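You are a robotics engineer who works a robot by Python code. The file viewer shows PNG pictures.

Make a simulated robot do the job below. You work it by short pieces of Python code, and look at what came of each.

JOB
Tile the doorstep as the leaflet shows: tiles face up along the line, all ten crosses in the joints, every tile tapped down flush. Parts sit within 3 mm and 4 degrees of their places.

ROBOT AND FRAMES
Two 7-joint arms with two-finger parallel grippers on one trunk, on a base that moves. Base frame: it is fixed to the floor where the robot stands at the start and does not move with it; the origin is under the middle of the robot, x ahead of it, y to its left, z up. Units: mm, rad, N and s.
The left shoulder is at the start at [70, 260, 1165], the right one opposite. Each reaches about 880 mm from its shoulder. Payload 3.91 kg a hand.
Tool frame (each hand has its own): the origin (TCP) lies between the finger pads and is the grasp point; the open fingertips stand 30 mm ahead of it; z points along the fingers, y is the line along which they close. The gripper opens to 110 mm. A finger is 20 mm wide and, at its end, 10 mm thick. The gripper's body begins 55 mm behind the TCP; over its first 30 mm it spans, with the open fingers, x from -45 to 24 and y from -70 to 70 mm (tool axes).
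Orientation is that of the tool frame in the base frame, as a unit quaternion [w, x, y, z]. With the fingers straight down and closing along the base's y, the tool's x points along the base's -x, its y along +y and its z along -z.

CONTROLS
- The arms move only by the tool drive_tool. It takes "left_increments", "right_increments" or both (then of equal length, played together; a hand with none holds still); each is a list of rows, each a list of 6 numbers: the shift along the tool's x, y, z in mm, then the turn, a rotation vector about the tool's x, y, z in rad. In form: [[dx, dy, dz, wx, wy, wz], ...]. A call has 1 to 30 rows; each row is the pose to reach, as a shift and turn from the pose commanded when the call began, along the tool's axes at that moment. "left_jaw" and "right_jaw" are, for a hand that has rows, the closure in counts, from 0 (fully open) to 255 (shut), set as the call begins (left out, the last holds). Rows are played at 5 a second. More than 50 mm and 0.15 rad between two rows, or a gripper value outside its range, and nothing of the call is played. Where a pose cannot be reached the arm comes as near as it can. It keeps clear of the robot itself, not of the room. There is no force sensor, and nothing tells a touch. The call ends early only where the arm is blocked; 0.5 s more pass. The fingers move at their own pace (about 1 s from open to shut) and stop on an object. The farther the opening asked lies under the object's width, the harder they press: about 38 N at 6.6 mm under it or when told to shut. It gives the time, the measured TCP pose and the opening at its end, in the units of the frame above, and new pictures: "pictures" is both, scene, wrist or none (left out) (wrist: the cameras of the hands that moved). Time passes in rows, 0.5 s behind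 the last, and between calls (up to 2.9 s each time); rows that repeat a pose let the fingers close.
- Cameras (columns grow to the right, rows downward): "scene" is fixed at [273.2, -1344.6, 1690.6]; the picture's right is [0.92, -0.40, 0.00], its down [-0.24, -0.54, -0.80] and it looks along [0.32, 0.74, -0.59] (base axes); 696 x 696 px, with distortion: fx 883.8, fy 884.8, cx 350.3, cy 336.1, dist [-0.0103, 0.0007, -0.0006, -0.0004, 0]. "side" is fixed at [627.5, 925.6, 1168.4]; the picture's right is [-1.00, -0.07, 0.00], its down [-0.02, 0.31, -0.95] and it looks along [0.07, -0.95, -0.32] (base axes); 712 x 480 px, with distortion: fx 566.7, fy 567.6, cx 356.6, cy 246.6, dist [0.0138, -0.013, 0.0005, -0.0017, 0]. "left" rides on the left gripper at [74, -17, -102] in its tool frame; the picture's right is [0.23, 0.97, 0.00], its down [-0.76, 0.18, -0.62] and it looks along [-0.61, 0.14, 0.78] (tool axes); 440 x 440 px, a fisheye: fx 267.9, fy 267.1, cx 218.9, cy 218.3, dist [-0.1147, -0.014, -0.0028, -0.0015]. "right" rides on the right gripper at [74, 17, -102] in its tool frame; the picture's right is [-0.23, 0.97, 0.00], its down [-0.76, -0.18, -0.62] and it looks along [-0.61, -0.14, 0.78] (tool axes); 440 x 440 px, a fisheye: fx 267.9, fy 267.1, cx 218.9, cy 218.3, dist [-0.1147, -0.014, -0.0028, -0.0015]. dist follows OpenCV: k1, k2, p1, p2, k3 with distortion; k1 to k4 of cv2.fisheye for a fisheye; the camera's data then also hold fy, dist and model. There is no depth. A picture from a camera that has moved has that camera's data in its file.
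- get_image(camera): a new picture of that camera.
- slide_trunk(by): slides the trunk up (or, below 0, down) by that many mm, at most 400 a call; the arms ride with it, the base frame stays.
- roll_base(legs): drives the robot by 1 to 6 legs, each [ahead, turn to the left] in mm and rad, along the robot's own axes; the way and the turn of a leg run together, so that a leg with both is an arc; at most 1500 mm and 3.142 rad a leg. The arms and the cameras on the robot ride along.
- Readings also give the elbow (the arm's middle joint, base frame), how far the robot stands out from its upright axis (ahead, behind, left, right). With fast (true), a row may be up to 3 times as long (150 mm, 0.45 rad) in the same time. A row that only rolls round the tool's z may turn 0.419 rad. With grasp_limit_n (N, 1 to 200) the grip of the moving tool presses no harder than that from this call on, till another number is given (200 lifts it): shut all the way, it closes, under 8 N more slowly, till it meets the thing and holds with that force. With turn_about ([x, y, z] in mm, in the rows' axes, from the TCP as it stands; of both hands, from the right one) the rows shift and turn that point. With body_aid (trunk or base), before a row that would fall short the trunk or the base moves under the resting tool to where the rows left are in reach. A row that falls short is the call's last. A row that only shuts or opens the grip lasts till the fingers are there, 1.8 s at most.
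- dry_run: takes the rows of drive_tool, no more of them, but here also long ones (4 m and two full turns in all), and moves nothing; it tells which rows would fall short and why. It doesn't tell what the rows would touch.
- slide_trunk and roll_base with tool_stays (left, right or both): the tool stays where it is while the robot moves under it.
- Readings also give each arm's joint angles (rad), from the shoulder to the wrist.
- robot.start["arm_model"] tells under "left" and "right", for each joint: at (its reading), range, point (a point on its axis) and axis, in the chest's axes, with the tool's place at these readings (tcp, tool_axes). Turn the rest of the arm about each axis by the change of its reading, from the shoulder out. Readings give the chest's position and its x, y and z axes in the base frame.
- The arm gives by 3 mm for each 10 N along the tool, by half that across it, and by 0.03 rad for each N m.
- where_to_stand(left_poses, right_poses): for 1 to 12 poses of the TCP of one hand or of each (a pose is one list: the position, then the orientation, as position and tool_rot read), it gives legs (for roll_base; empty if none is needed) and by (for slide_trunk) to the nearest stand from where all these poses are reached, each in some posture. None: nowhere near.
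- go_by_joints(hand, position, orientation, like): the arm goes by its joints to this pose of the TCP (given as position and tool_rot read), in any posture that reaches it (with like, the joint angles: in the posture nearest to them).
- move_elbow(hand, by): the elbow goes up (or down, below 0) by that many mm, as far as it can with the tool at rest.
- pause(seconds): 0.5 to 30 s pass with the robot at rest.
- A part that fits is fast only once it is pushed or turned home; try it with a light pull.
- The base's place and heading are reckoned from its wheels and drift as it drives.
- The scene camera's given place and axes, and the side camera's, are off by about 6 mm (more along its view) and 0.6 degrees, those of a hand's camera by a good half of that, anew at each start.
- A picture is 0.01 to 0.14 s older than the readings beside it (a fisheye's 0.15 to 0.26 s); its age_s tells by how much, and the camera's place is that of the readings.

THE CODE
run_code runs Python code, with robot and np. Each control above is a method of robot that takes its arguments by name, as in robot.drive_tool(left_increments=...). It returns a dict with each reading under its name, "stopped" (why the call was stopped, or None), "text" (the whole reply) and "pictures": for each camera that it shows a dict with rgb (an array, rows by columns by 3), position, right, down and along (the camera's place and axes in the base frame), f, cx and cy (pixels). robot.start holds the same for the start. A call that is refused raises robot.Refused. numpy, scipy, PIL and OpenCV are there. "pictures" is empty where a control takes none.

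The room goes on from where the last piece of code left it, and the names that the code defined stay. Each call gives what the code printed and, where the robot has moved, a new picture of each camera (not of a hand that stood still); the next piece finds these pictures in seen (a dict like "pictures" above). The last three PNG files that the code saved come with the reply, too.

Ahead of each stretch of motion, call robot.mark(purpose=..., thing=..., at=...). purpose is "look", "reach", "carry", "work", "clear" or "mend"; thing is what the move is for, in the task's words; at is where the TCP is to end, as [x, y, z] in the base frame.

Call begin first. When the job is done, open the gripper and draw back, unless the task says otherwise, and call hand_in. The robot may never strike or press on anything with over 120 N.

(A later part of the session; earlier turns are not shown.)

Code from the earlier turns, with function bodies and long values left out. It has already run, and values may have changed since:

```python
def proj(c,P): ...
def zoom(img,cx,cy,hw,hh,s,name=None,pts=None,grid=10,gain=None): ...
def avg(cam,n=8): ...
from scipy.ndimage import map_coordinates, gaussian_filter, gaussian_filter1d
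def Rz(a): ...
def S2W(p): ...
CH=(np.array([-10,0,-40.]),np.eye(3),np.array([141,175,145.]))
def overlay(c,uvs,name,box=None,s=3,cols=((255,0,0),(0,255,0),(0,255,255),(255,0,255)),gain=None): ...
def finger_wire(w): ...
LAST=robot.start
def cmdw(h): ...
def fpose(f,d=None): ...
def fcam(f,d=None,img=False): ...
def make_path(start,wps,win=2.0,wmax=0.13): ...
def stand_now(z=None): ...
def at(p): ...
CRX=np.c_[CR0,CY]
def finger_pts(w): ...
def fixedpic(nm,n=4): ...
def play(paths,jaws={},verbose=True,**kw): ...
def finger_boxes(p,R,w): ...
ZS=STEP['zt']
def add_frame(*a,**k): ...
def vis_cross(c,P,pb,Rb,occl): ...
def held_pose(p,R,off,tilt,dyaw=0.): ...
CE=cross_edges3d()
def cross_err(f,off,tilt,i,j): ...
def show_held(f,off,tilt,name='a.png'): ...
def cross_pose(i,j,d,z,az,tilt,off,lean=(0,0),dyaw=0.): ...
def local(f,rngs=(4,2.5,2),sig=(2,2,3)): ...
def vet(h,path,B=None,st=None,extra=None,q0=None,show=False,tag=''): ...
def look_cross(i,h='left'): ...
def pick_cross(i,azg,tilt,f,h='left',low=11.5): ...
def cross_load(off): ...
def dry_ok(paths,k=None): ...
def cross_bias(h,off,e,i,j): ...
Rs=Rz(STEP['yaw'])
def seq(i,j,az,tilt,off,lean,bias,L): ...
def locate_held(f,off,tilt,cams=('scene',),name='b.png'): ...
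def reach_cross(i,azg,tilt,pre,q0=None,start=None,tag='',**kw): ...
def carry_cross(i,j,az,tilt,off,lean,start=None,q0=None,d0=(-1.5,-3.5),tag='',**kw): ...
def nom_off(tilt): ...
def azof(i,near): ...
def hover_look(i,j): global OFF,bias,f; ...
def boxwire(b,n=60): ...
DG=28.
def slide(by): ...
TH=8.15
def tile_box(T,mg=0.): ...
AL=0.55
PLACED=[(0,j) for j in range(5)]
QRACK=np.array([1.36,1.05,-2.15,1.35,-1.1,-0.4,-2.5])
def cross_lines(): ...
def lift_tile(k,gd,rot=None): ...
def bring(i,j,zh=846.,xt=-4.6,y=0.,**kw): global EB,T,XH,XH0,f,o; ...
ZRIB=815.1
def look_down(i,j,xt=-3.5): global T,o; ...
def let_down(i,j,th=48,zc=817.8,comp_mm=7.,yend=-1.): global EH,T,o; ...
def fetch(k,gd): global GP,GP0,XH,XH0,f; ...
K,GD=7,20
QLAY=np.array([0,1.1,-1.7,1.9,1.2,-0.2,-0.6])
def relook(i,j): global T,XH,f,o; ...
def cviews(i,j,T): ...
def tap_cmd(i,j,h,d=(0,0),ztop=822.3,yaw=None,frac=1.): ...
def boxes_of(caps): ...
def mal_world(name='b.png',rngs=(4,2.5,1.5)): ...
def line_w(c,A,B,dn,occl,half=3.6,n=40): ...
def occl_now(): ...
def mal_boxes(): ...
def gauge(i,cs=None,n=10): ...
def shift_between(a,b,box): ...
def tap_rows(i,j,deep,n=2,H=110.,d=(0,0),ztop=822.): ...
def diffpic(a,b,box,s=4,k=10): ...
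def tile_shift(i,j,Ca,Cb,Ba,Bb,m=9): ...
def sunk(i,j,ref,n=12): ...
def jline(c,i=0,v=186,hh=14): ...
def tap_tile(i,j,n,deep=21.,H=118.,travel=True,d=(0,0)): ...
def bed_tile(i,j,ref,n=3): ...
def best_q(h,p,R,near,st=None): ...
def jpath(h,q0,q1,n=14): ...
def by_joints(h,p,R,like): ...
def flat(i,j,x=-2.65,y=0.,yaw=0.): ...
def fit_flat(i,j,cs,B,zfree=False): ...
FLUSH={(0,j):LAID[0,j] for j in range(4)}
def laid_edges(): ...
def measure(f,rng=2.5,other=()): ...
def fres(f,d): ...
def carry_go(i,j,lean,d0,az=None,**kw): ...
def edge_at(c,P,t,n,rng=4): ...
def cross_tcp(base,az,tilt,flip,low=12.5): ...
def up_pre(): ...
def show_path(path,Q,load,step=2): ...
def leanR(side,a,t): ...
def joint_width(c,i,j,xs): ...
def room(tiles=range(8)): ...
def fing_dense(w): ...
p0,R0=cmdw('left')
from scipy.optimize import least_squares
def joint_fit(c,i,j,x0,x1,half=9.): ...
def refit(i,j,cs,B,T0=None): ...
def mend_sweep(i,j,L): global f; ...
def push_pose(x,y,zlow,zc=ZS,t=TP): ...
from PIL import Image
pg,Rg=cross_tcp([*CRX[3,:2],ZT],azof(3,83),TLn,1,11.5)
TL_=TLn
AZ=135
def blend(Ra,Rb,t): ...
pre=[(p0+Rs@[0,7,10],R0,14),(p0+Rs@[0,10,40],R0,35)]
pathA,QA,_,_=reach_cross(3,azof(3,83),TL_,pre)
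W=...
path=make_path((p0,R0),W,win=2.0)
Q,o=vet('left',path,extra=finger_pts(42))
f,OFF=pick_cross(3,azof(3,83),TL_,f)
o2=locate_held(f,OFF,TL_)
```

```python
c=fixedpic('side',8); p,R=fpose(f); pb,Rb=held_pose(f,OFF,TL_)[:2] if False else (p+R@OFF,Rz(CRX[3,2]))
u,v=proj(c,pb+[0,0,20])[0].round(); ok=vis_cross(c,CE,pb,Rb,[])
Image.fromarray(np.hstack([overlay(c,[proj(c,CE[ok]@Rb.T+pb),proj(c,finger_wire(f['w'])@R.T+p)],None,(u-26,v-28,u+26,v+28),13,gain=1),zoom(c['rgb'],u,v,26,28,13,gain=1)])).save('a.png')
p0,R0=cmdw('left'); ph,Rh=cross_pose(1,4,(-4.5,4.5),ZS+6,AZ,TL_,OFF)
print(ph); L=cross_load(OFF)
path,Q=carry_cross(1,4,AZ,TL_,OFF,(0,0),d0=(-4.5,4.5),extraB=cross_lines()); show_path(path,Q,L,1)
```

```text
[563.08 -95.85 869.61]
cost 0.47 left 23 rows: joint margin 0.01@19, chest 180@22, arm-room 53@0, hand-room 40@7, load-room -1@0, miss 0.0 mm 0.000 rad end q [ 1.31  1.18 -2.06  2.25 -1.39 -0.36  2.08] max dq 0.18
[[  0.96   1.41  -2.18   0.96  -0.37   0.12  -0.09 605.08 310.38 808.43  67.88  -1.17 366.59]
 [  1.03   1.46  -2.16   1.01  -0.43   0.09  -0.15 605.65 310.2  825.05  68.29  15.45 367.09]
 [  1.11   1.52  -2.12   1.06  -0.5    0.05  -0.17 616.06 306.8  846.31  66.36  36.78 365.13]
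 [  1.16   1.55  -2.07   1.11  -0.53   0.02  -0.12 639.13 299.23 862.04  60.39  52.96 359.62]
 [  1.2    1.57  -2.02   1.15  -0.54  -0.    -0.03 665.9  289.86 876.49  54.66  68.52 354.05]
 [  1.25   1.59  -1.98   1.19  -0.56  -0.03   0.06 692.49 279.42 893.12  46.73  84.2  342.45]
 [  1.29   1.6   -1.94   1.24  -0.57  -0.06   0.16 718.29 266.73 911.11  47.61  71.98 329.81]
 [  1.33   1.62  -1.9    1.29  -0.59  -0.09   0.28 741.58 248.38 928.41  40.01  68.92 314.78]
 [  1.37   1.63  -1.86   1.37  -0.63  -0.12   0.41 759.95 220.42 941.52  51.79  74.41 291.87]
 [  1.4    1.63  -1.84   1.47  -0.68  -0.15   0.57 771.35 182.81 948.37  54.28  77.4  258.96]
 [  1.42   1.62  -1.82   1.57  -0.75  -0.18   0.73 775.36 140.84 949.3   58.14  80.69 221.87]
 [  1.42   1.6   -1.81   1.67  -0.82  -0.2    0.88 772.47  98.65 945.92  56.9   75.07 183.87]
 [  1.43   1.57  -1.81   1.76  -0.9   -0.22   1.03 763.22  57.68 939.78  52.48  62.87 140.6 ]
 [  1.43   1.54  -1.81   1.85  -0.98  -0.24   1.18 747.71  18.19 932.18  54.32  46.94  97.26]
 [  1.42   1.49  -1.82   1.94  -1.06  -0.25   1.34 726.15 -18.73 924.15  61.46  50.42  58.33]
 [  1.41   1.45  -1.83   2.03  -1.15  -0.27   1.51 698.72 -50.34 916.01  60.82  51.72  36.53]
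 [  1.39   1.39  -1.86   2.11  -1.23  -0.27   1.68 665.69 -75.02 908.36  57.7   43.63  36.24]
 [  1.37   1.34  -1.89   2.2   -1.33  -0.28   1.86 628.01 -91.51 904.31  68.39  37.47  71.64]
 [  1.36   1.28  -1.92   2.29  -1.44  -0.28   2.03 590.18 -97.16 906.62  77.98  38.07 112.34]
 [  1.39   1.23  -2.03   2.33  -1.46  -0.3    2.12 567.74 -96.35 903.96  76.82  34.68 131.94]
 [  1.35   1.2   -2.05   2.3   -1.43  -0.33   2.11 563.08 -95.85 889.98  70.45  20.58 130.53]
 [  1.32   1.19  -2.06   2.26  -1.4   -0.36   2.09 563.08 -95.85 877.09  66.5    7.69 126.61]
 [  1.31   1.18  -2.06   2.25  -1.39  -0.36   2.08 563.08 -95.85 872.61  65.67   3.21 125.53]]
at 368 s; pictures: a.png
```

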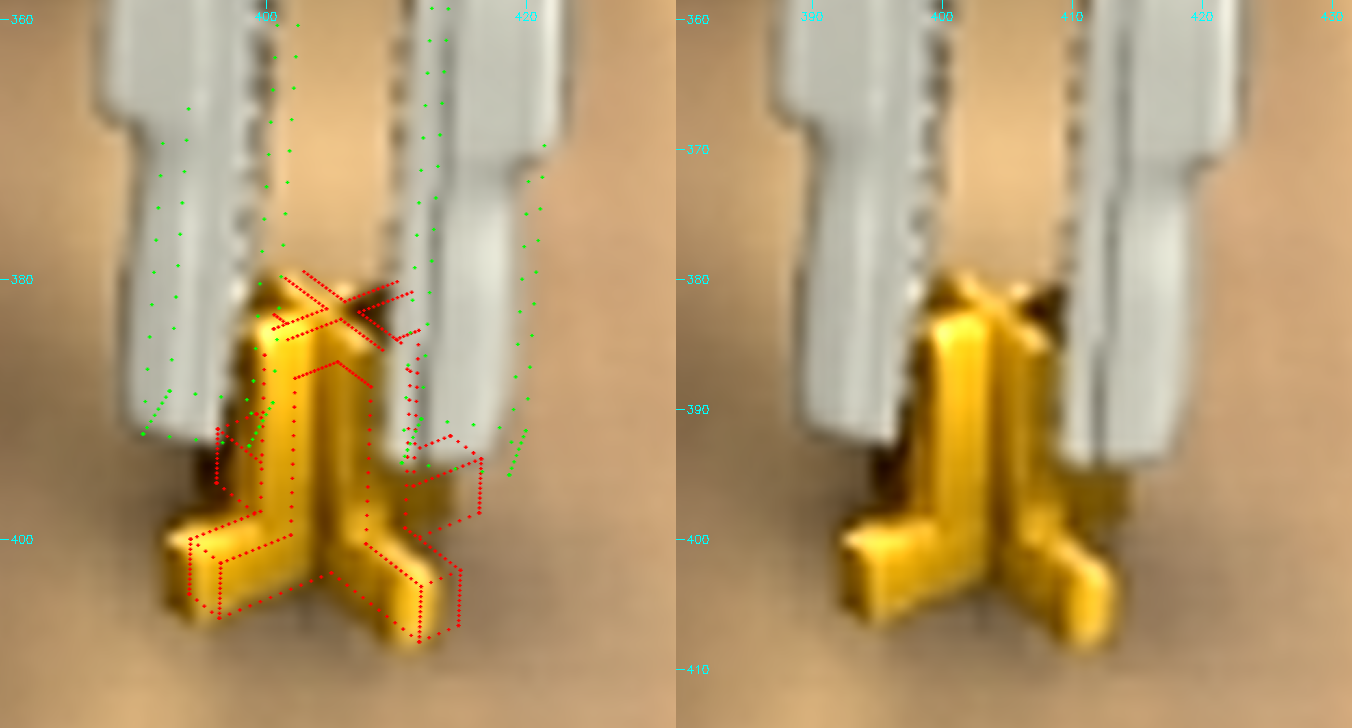

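```python
st=list(stand_now()); dz=1418-st[3]; st[3]=1418.; st=tuple(st)
p0,R0=cmdw('left'); ps=p0+[0,0,dz]; OFF=OFF+[0,0,.3]
ph,Rh=cross_pose(1,4,(-4.5,4.5),ZS+7,AZ,TL_,OFF)
W=[(ps+[0,-45,55],R0,40),(np.array([595,165,1000.]),blend(R0,Rh,.25),48),(np.array([575,-15,1000.]),blend(R0,Rh,.8),48),(ph+[0,0,70],Rh,46),(ph+[0,0,30],Rh,35),(ph,Rh,18)]
path=make_path((ps,R0),W); Q,o=vet('left',path,st=st,extra=L); show_path(path,Q,L,1)
```

```text
left 16 rows: joint margin 0.13@9, chest 167@15, arm-room 149@15, hand-room 66@15, load-room 1@15, miss 0.0 mm 0.000 rad end q [ 0.97  1.03 -2.02  1.86 -1.08 -0.47  1.82] max dq 0.30
[[   0.98    1.43   -2.17    1.     -0.39    0.08   -0.11  605.08  304.37  937.23   91.05  122.59  385.66]
 [   1.09    1.52   -2.13    1.15   -0.5    -0.02   -0.17  605.06  287.    958.27   92.51  114.03  378.11]
 [   1.18    1.61   -2.06    1.33   -0.65   -0.16   -0.16  603.74  257.32  980.45   98.47   88.18  355.96]
 [   1.22    1.65   -2.01    1.5    -0.79   -0.29   -0.02  600.33  218.06  992.01  105.66   54.53  324.68]
 [   1.25    1.66   -1.98    1.66   -0.92   -0.39    0.22  595.91  174.78  997.5   111.15   28.12  290.45]
 [   1.26    1.63   -1.97    1.78   -1.05   -0.45    0.49  591.42  132.81  999.89  113.55   28.68  258.84]
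 [   1.26    1.58   -1.96    1.88   -1.16   -0.47    0.78  586.87   91.79 1000.    113.66   28.7   230.26]
 [   1.26    1.51   -1.96    1.98   -1.26   -0.47    1.08  582.31   50.82 1000.    114.08   28.84  205.93]
 [   1.26    1.43   -1.96    2.06   -1.33   -0.44    1.38  577.74   10.16  998.83  119.56   29.94  186.97]
 [   1.23    1.34   -1.98    2.1    -1.34   -0.43    1.62  572.98  -27.8   987.58  115.32   33.74  170.22]
 [   1.17    1.23   -2.      2.1    -1.31   -0.44    1.81  568.02  -62.71  965.1   108.35   50.21  156.12]
 [   1.11    1.14   -2.01    2.06   -1.25   -0.45    1.91  564.4   -87.49  938.1    94.89   68.7   148.19]
 [   1.05    1.09   -2.01    1.98   -1.18   -0.46    1.9   563.16  -95.92  910.26   80.6    40.86  138.84]
 [   1.      1.05   -2.02    1.91   -1.12   -0.47    1.85  563.16  -95.92  887.83   69.71   18.42  129.72]
 [   0.98    1.04   -2.02    1.87   -1.09   -0.47    1.83  563.16  -95.92  875.2    66.19    5.8   126.06]
 [   0.97    1.03   -2.02    1.86   -1.08   -0.47    1.82  563.16  -95.92  870.89   65.5     1.49  125.08]]
at 368 s; pictures: none, as the robot has not moved
```

```python
robot.mark(purpose='carry',thing='cross',at=at(ph))
r=slide(float(round(dz)))
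ps,R0=cmdw('left')
W=[(ps+[0,-45,55],R0,40),(np.array([595,165,1002.]),blend(R0,Rh,.25),48),(np.array([575,-15,1002.]),blend(R0,Rh,.8),48),(ph+[0,0,70],Rh,46),(ph+[0,0,30],Rh,35),(ph,Rh,18)]
path=make_path((ps,R0),W); Q,o=vet('left',path,extra=L); assert o[:-3,4].min()>20
dry_ok({'left':path}); r=play({'left':path})
e,yaw=hover_look(1,4)
```

```text
None chest 1291.2 -> 1416.6 [-926.0, 14.0] [array([ 0.19, -1.64,  0.02]), array([-1.08, -1.92,  1.92])]
left 16 rows: joint margin 0.09@9, chest 168@15, arm-room 149@15, hand-room 66@15, load-room 1@15, miss 0.0 mm 0.000 rad end q [ 0.91  1.04 -1.93  1.85 -1.12 -0.49  1.81] max dq 0.30
dry: every row is in reach
left t 373.9 err [ 0.16 -1.85 -1.99] mrad [ 0.53 -3.45 -4.56] w 13.3 q [0.951, 1.035, -1.986, 1.864, -1.096, -0.485, 1.82] chest z 1413.9
local [ 1.15 -1.83 -0.57] [ 0.7  -3.33 -3.89] sd [0.55 0.37 0.72] rms 0.26 n 3
cross at [ -3.31   2.64 826.96] yaw -0.22 deg lean [-0.19 -0.03]
shift in step axes [-1.16  0.51  1.85] rms 8.3
cross at [ -4.47   3.15 828.81] yaw -0.22 deg lean [-0.19 -0.03]
bias [ 1.19 -1.85 -0.59]
at 374 s; pictures: scene, right, left, side, b.png, a.png
```

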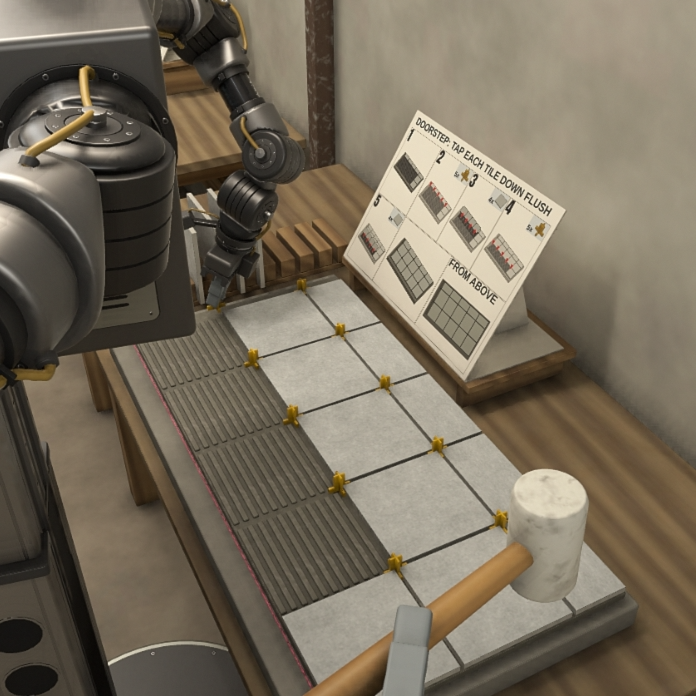

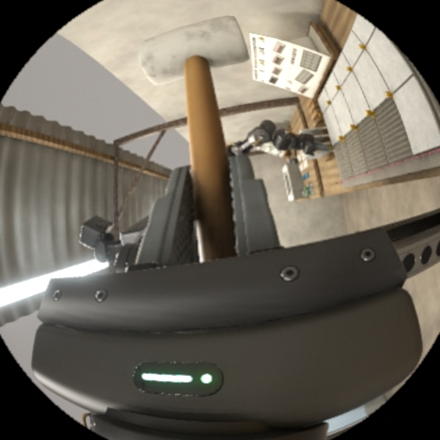

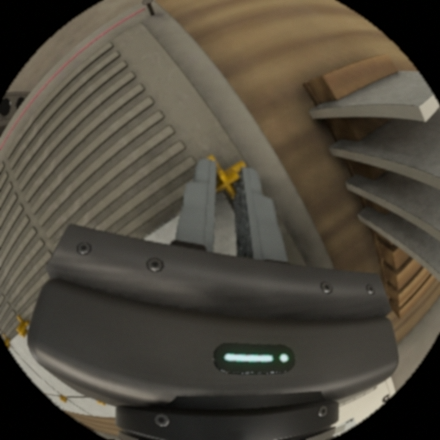

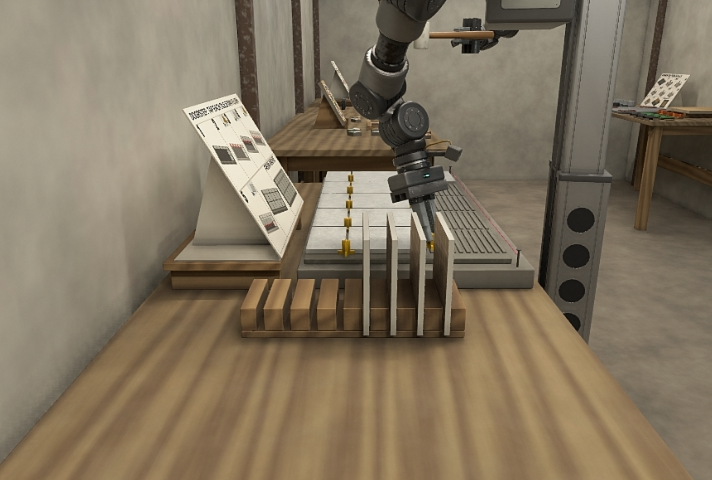

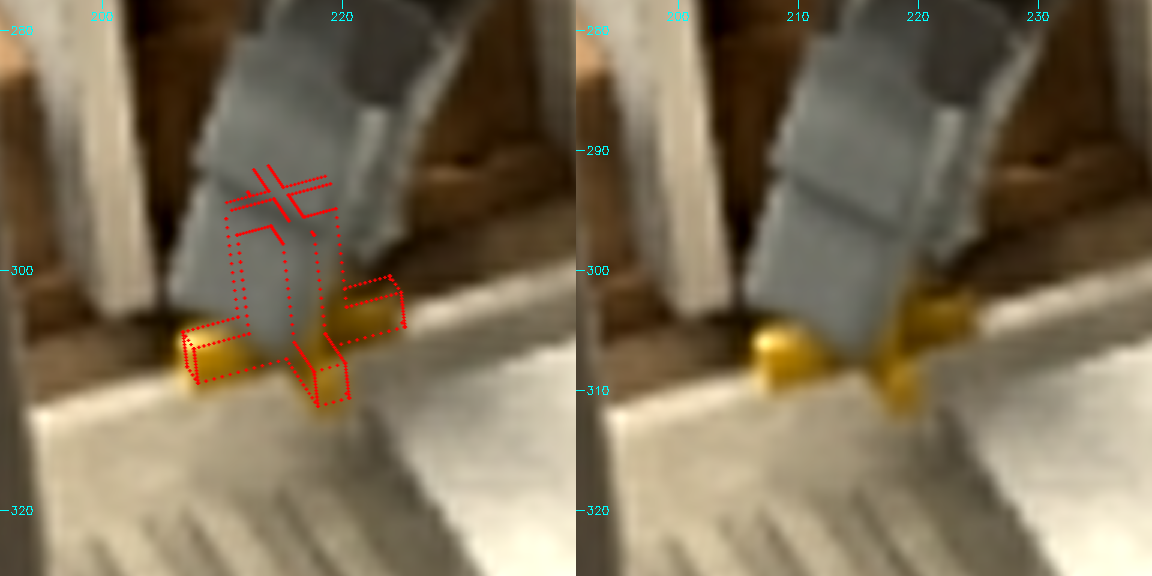

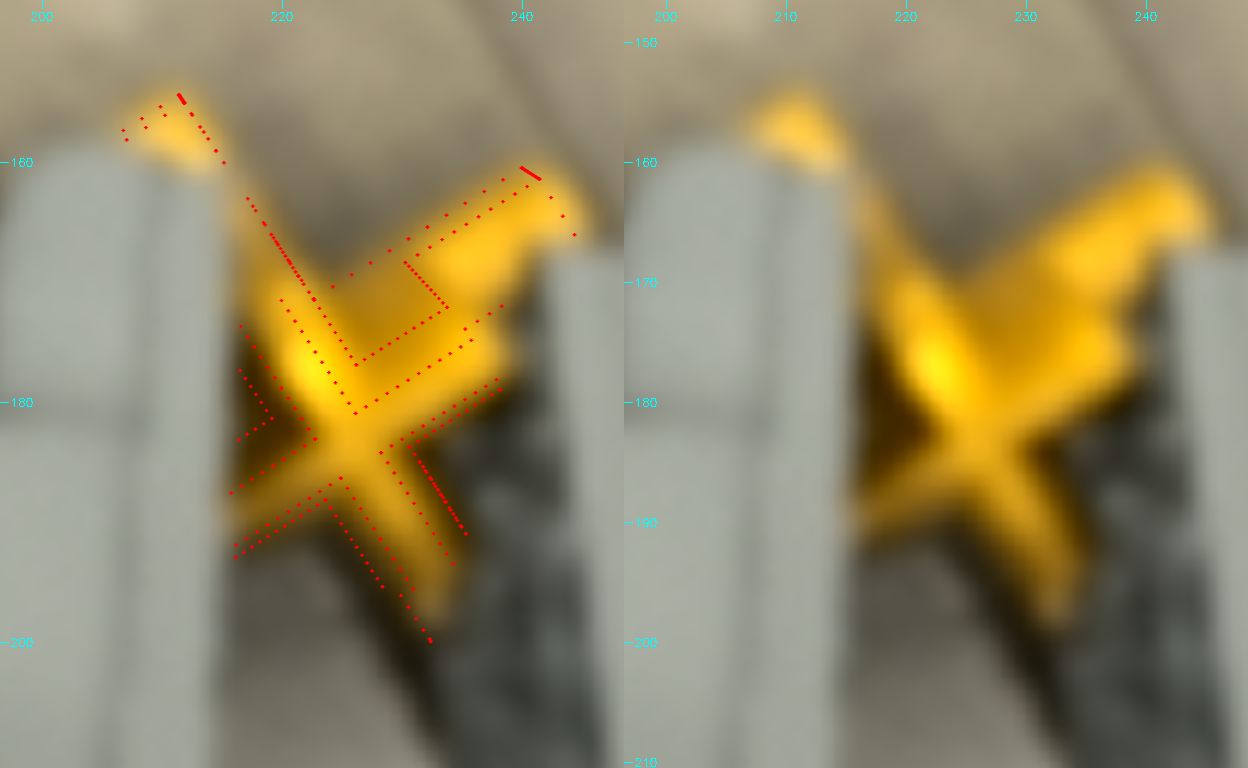

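```python
OFF0=np.array([-7.98,0,43.37]); p,R=fpose(f)
def views_held(f,off,hw=16):
    p,R=fpose(f); pb,Rb=held_pose(p,R,off,TL_); ims=[]
    for nm in['scene','side']:
        c=fixedpic(nm,8); u,v=proj(c,pb+[0,0,10])[0].round(); ok=vis_cross(c,CE,pb,Rb,finger_boxes(p,R,f['w']))
        ims.append(np.hstack([overlay(c,[proj(c,CE[ok]@Rb.T+pb),proj(c,finger_wire(f['w'])@R.T+p),proj(c,boxwire(tile_box(FLUSH[0,3]),150))],None,(u-hw,v-hw,u+hw,v+hw),20,gain=1),zoom(c['rgb'],u,v,hw,hw,20,gain=1)]))
    Image.fromarray(np.vstack(ims)).save('a.png')
views_held(f,OFF0); cross_err(f,OFF0,TL_,1,4)
c=fcam(f,img=True)
overlay(c,[proj(c,boxwire(tile_box(FLUSH[0,3]),150))],'b.png',(110,90,330,280),5,gain=1)
```

```text
cross at [ -3.31   2.64 826.96] yaw -0.22 deg lean [-0.19 -0.03]
at 374 s; pictures: a.png, b.png
```

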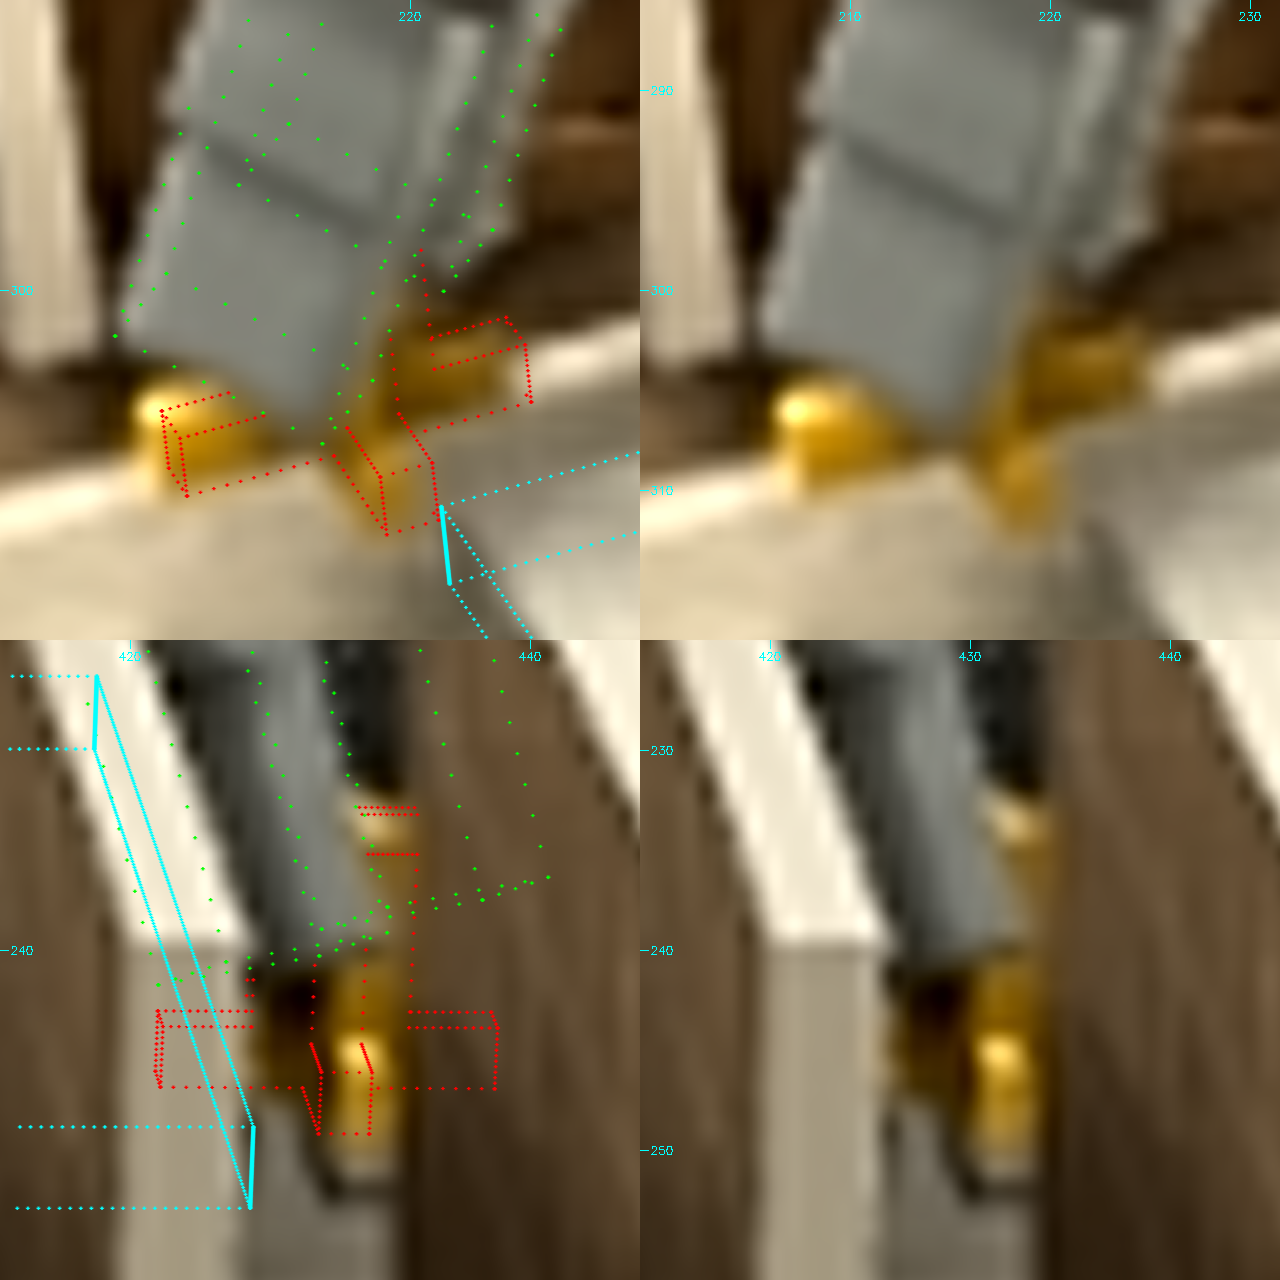

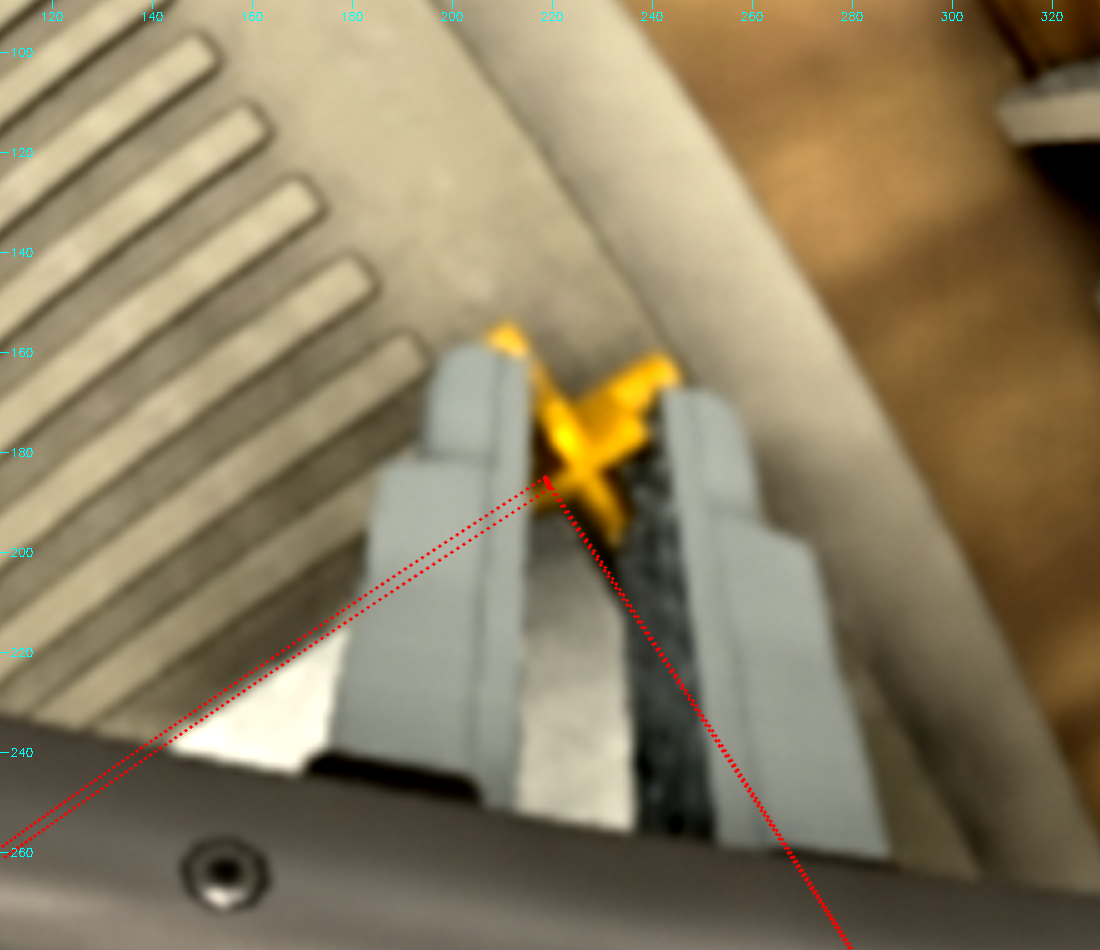

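```python
OFF=OFF0; bias=cross_bias('left',OFF,np.array([-4.7,3.2,826.5]),1,4); print(bias)
path=seq(1,4,AZ,TL_,OFF,(0,0),bias,[(-4,3,823,0),(-3,2.6,819,0),(-2,1.9,816.5,0),(-1.2,1.3,815,0),(-1.0,1.2,814.4,0)])
robot.mark(purpose='carry',thing='cross',at=at(path[-1][0])); r=play({'left':path})
f=add_frame('left',avg('left',4),LAST['left_grip_width']+1); local(f); cross_err(f,OFF,TL_,1,4); views_held(f,OFF)
c=fcam(f,img=True); p,R=fpose(f); pb,Rb=held_pose(p,R,OFF,TL_); ok=vis_cross(c,CE,pb,Rb,finger_boxes(p,R,f['w']))
_=overlay(c,[proj(c,boxwire(tile_box(FLUSH[0,3]),150)),proj(c,CE[ok]@Rb.T+pb)],'b.png',(130,120,290,260),7,gain=1)
```

```text
[-0.2  -1.3  -1.04]
left t 375.1 err [ 0.85 -1.84 -0.29] mrad [ 0.53 -3.45 -4.56] w 13.3 q [0.935, 1.012, -1.983, 1.826, -1.079, -0.478, 1.806] chest z 1413.9
local [ 0.59 -1.11  0.17] [ 0.71 -3.57 -3.37] sd [2. 2. 3.] rms 0.00 n 0
cross at [ -0.11   1.39 815.6 ] yaw -0.19 deg lean [-0.21 -0.03]
at 375 s; pictures: scene, left, side, a.png, b.png
```

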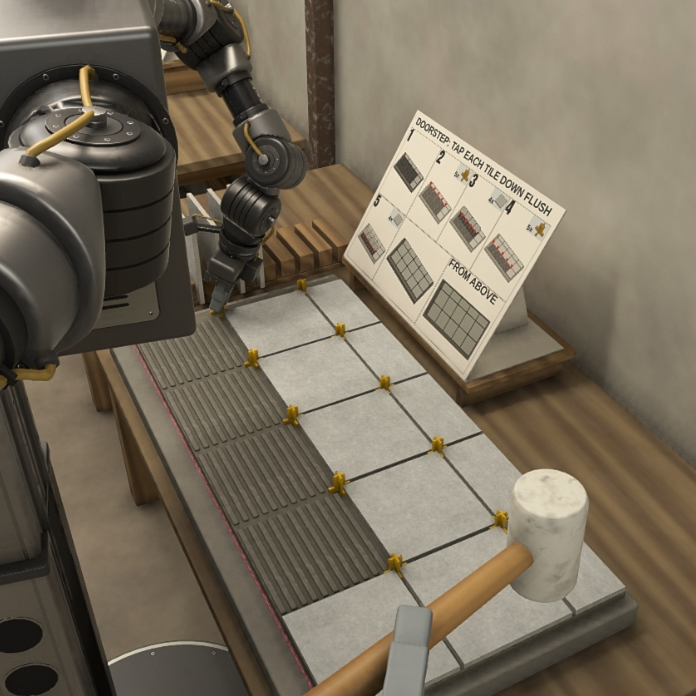

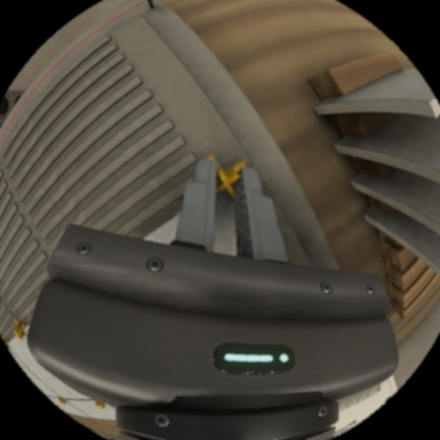

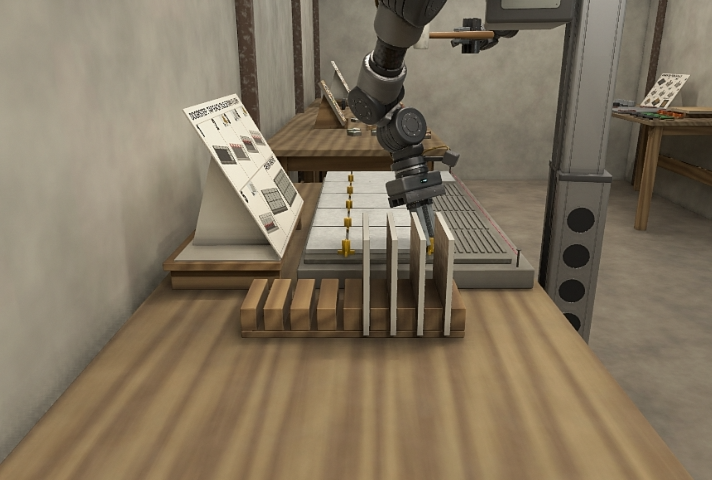

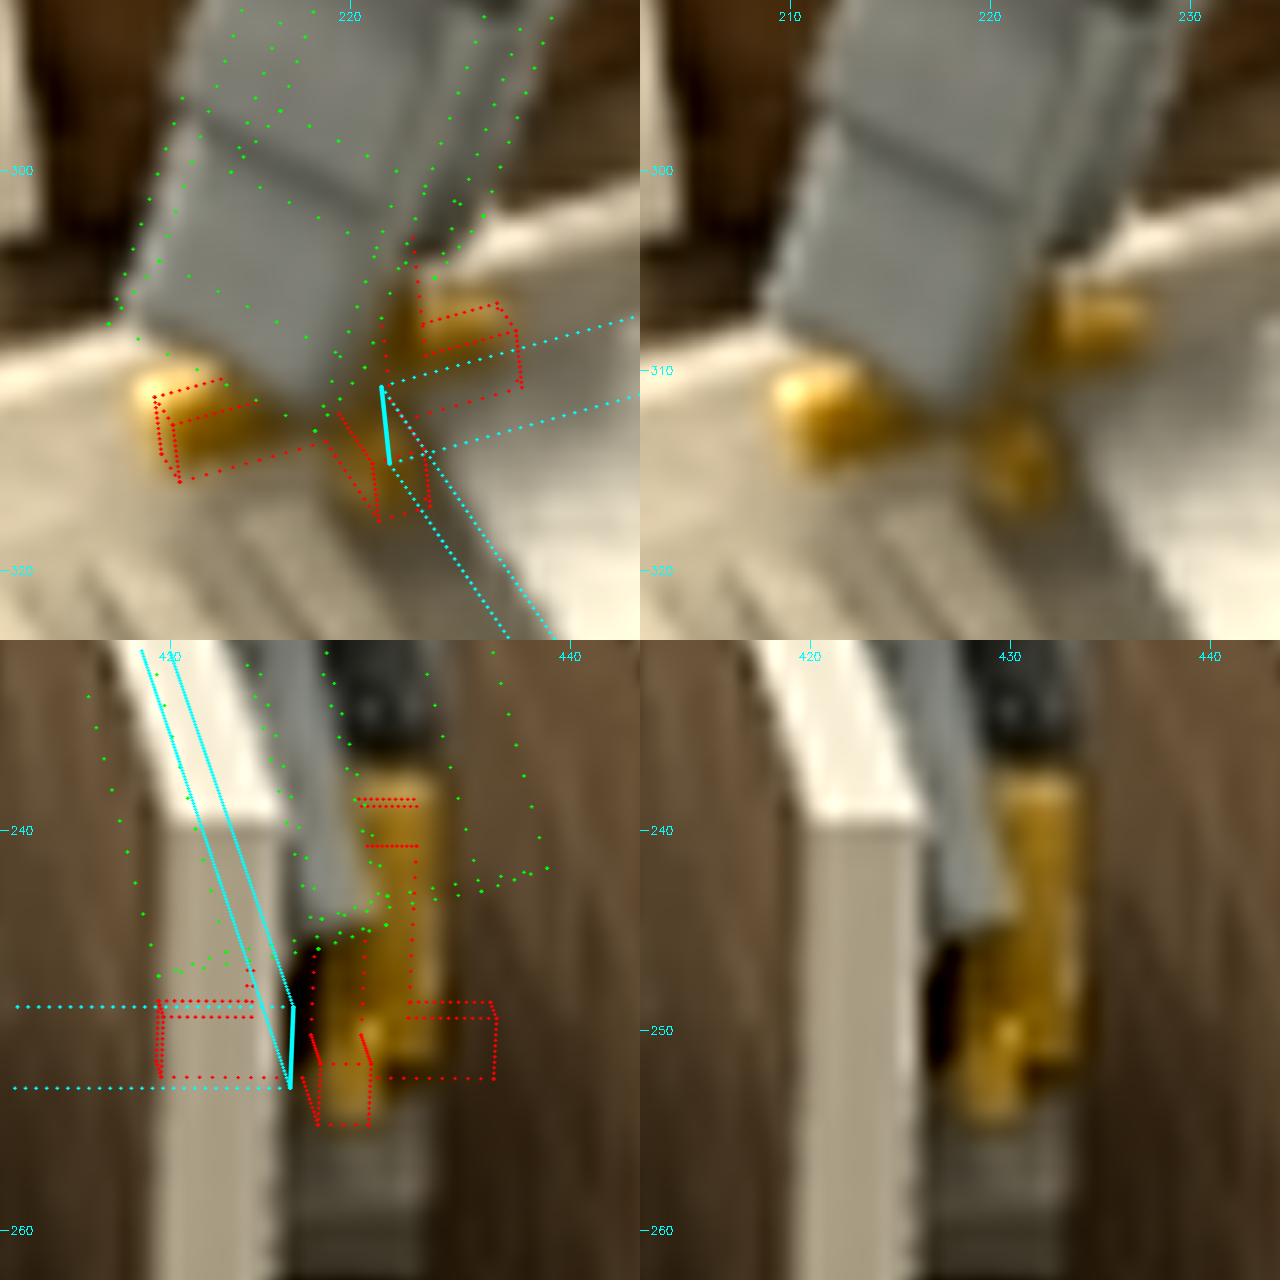

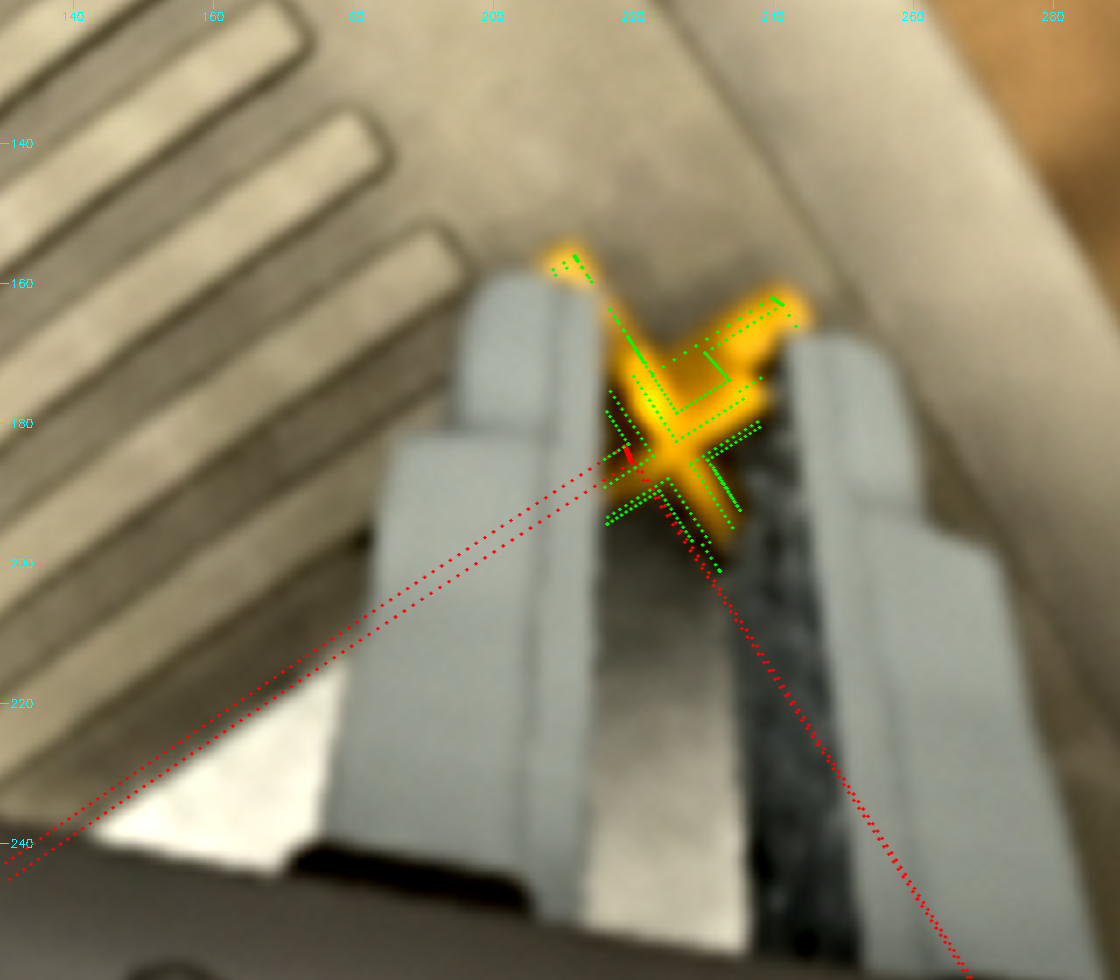

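```python
bias=cross_bias('left',OFF,np.array([-1.3,2.1,816.8]),1,4); print(bias)
path=seq(1,4,AZ,TL_,OFF,(0,0),bias,[(-0.8,1.2,815,0),(-0.6,0.9,813.2,0),(-0.6,0.9,812.0,0)])
robot.mark(purpose='carry',thing='cross',at=at(path[-1][0])); r=play({'left':path})
f=add_frame('left',avg('left',4),LAST['left_grip_width']+1); local(f); cross_err(f,OFF,TL_,1,4); views_held(f,OFF)
```

```text
[-0.5  -0.4   1.36]
left t 376.1 err [ 1.57 -0.86  1.21] mrad [ 0.97 -1.54 -4.43] w 13.3 q [0.929, 1.002, -1.981, 1.803, -1.072, -0.473, 1.794] chest z 1414.3
local [ 1.4  -0.6   0.84] [ 0.39 -1.92 -3.61] sd [2. 2. 3.] rms 0.00 n 0
cross at [  1.36   0.64 811.48] yaw -0.21 deg lean [-0.11 -0.01]
at 376 s; pictures: scene, left, side, a.png
```

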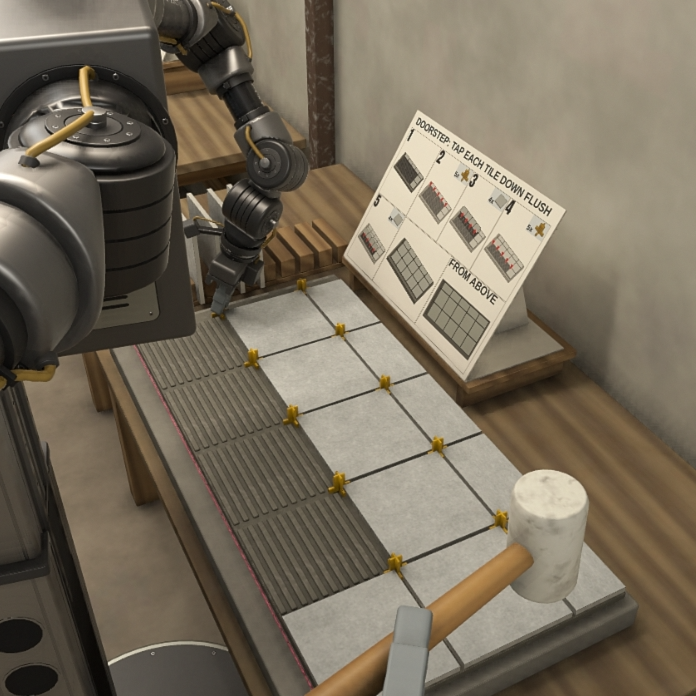

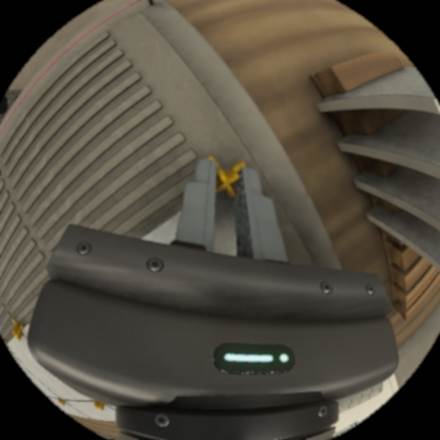

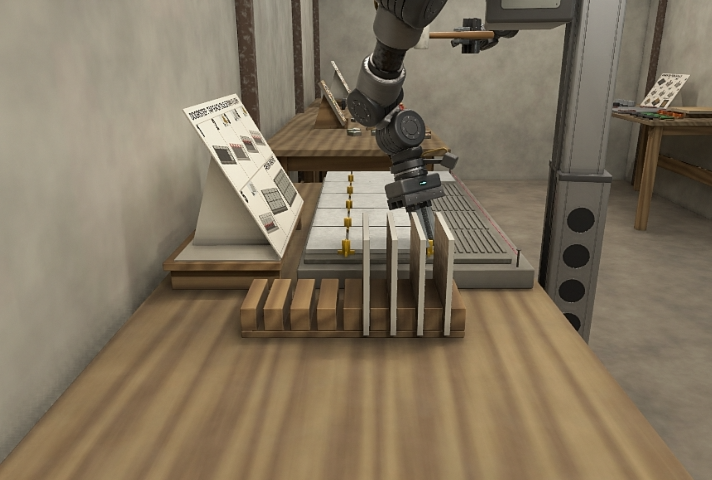

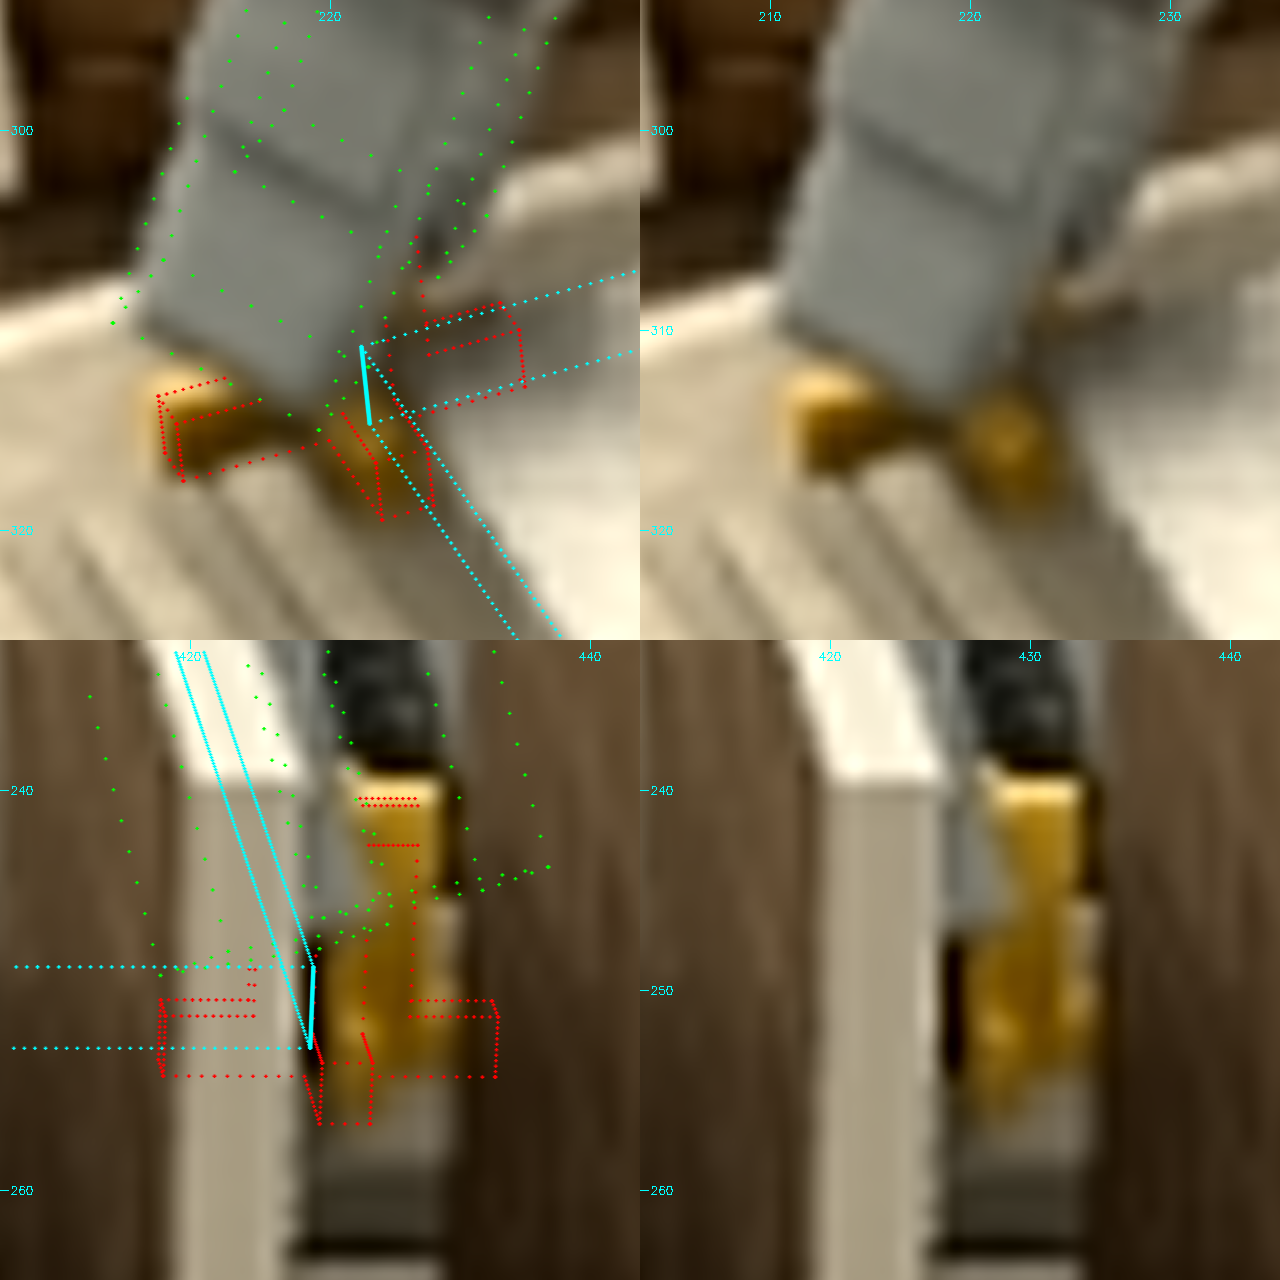

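```python
PLACED.append((1,4)) if isinstance(PLACED,list) else PLACED.add((1,4))
print(GD,K,QRACK,QLAY)
```

```text
20 7 [ 1.36  1.05 -2.15  1.35 -1.1  -0.4  -2.5 ] [ 0.   1.1 -1.7  1.9  1.2 -0.2 -0.6]
at 376 s; pictures: none, as the robot has not moved
```

```python
cs={nm:fixedpic(nm,10) for nm in['scene','side']}; cs['left']=fcam(f,img=True)
def pink(c):
    g=np.asarray(c['rgb'],float); return (g[...,0]-g[...,1])/(g.sum(-1)/3+10)+0.7*(g[...,2]-g[...,1])/(g.sum(-1)/3+10)
obs=[]
for nm,ys in(('scene',np.arange(-60,600,15.)),('side',np.arange(0,620,15.)),('left',np.arange(480,640,5.))):
    c=cs[nm]; pk=pink(c); H_,W_=pk.shape
    for y in ys:
        uv=proj(c,np.array([S2W([-315.5,y,823]),S2W([-315.5,y+3,823])])); t=uv[1]-uv[0]; t/=np.linalg.norm(t); n=np.array([-t[1],t[0]])
        if not(8<uv[0,0]<W_-8 and 8<uv[0,1]<H_-8): continue
        s=np.arange(-5,5.01,.25); pr=np.mean([map_coordinates(pk,[(uv[0,1]+s*n[1]+a*t[1]),(uv[0,0]+s*n[0]+a*t[0])],order=1) for a in(-2,-1,0,1,2)],0); pr=pr-np.median(pr)
        if pr.max()<0.06: continue
        w=np.maximum(pr-0.4*pr.max(),0); obs.append((nm,y,uv[0]+n*(w@s/w.sum()),n))
def rs(x): return np.array([(proj(cs[nm],S2W([x[0]+x[2]*(y-310)/310,y,x[1]+x[3]*(y-310)/310]))[0]-uv)@n for nm,y,uv,n in obs])
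s=least_squares(rs,[-315.5,823,0,0],loss='soft_l1',f_scale=.3); print(s.x,[(nm,sum(o_[0]==nm for o_ in obs),round(float(np.std(s.fun[[o_[0]==nm for o_ in obs]])),2),round(float(np.mean(s.fun[[o_[0]==nm for o_ in obs]])),2)) for nm in cs])
STR=s.x
ims=[zoom(cs['side']['rgb'],505,245,40,30,8,gain=1),zoom(cs['left']['rgb'],130,30,40,30,8,gain=1)]
Image.fromarray(np.hstack(ims)).save('a.png')
print(DG,AL,ZRIB,TH); print(CH)
```

```text
[-315.36  821.19   -0.06    0.57] [('scene', 44, 0.07, -0.0), ('side', 42, 0.03, 0.01), ('left', 27, 0.11, -0.01)]
28.0 0.55 815.1 8.15
(array([-10.,   0., -40.]), array([[1., 0., 0.],
       [0., 1., 0.],
       [0., 0., 1.]]), array([141., 175., 145.]))
at 376 s; pictures: a.png
```

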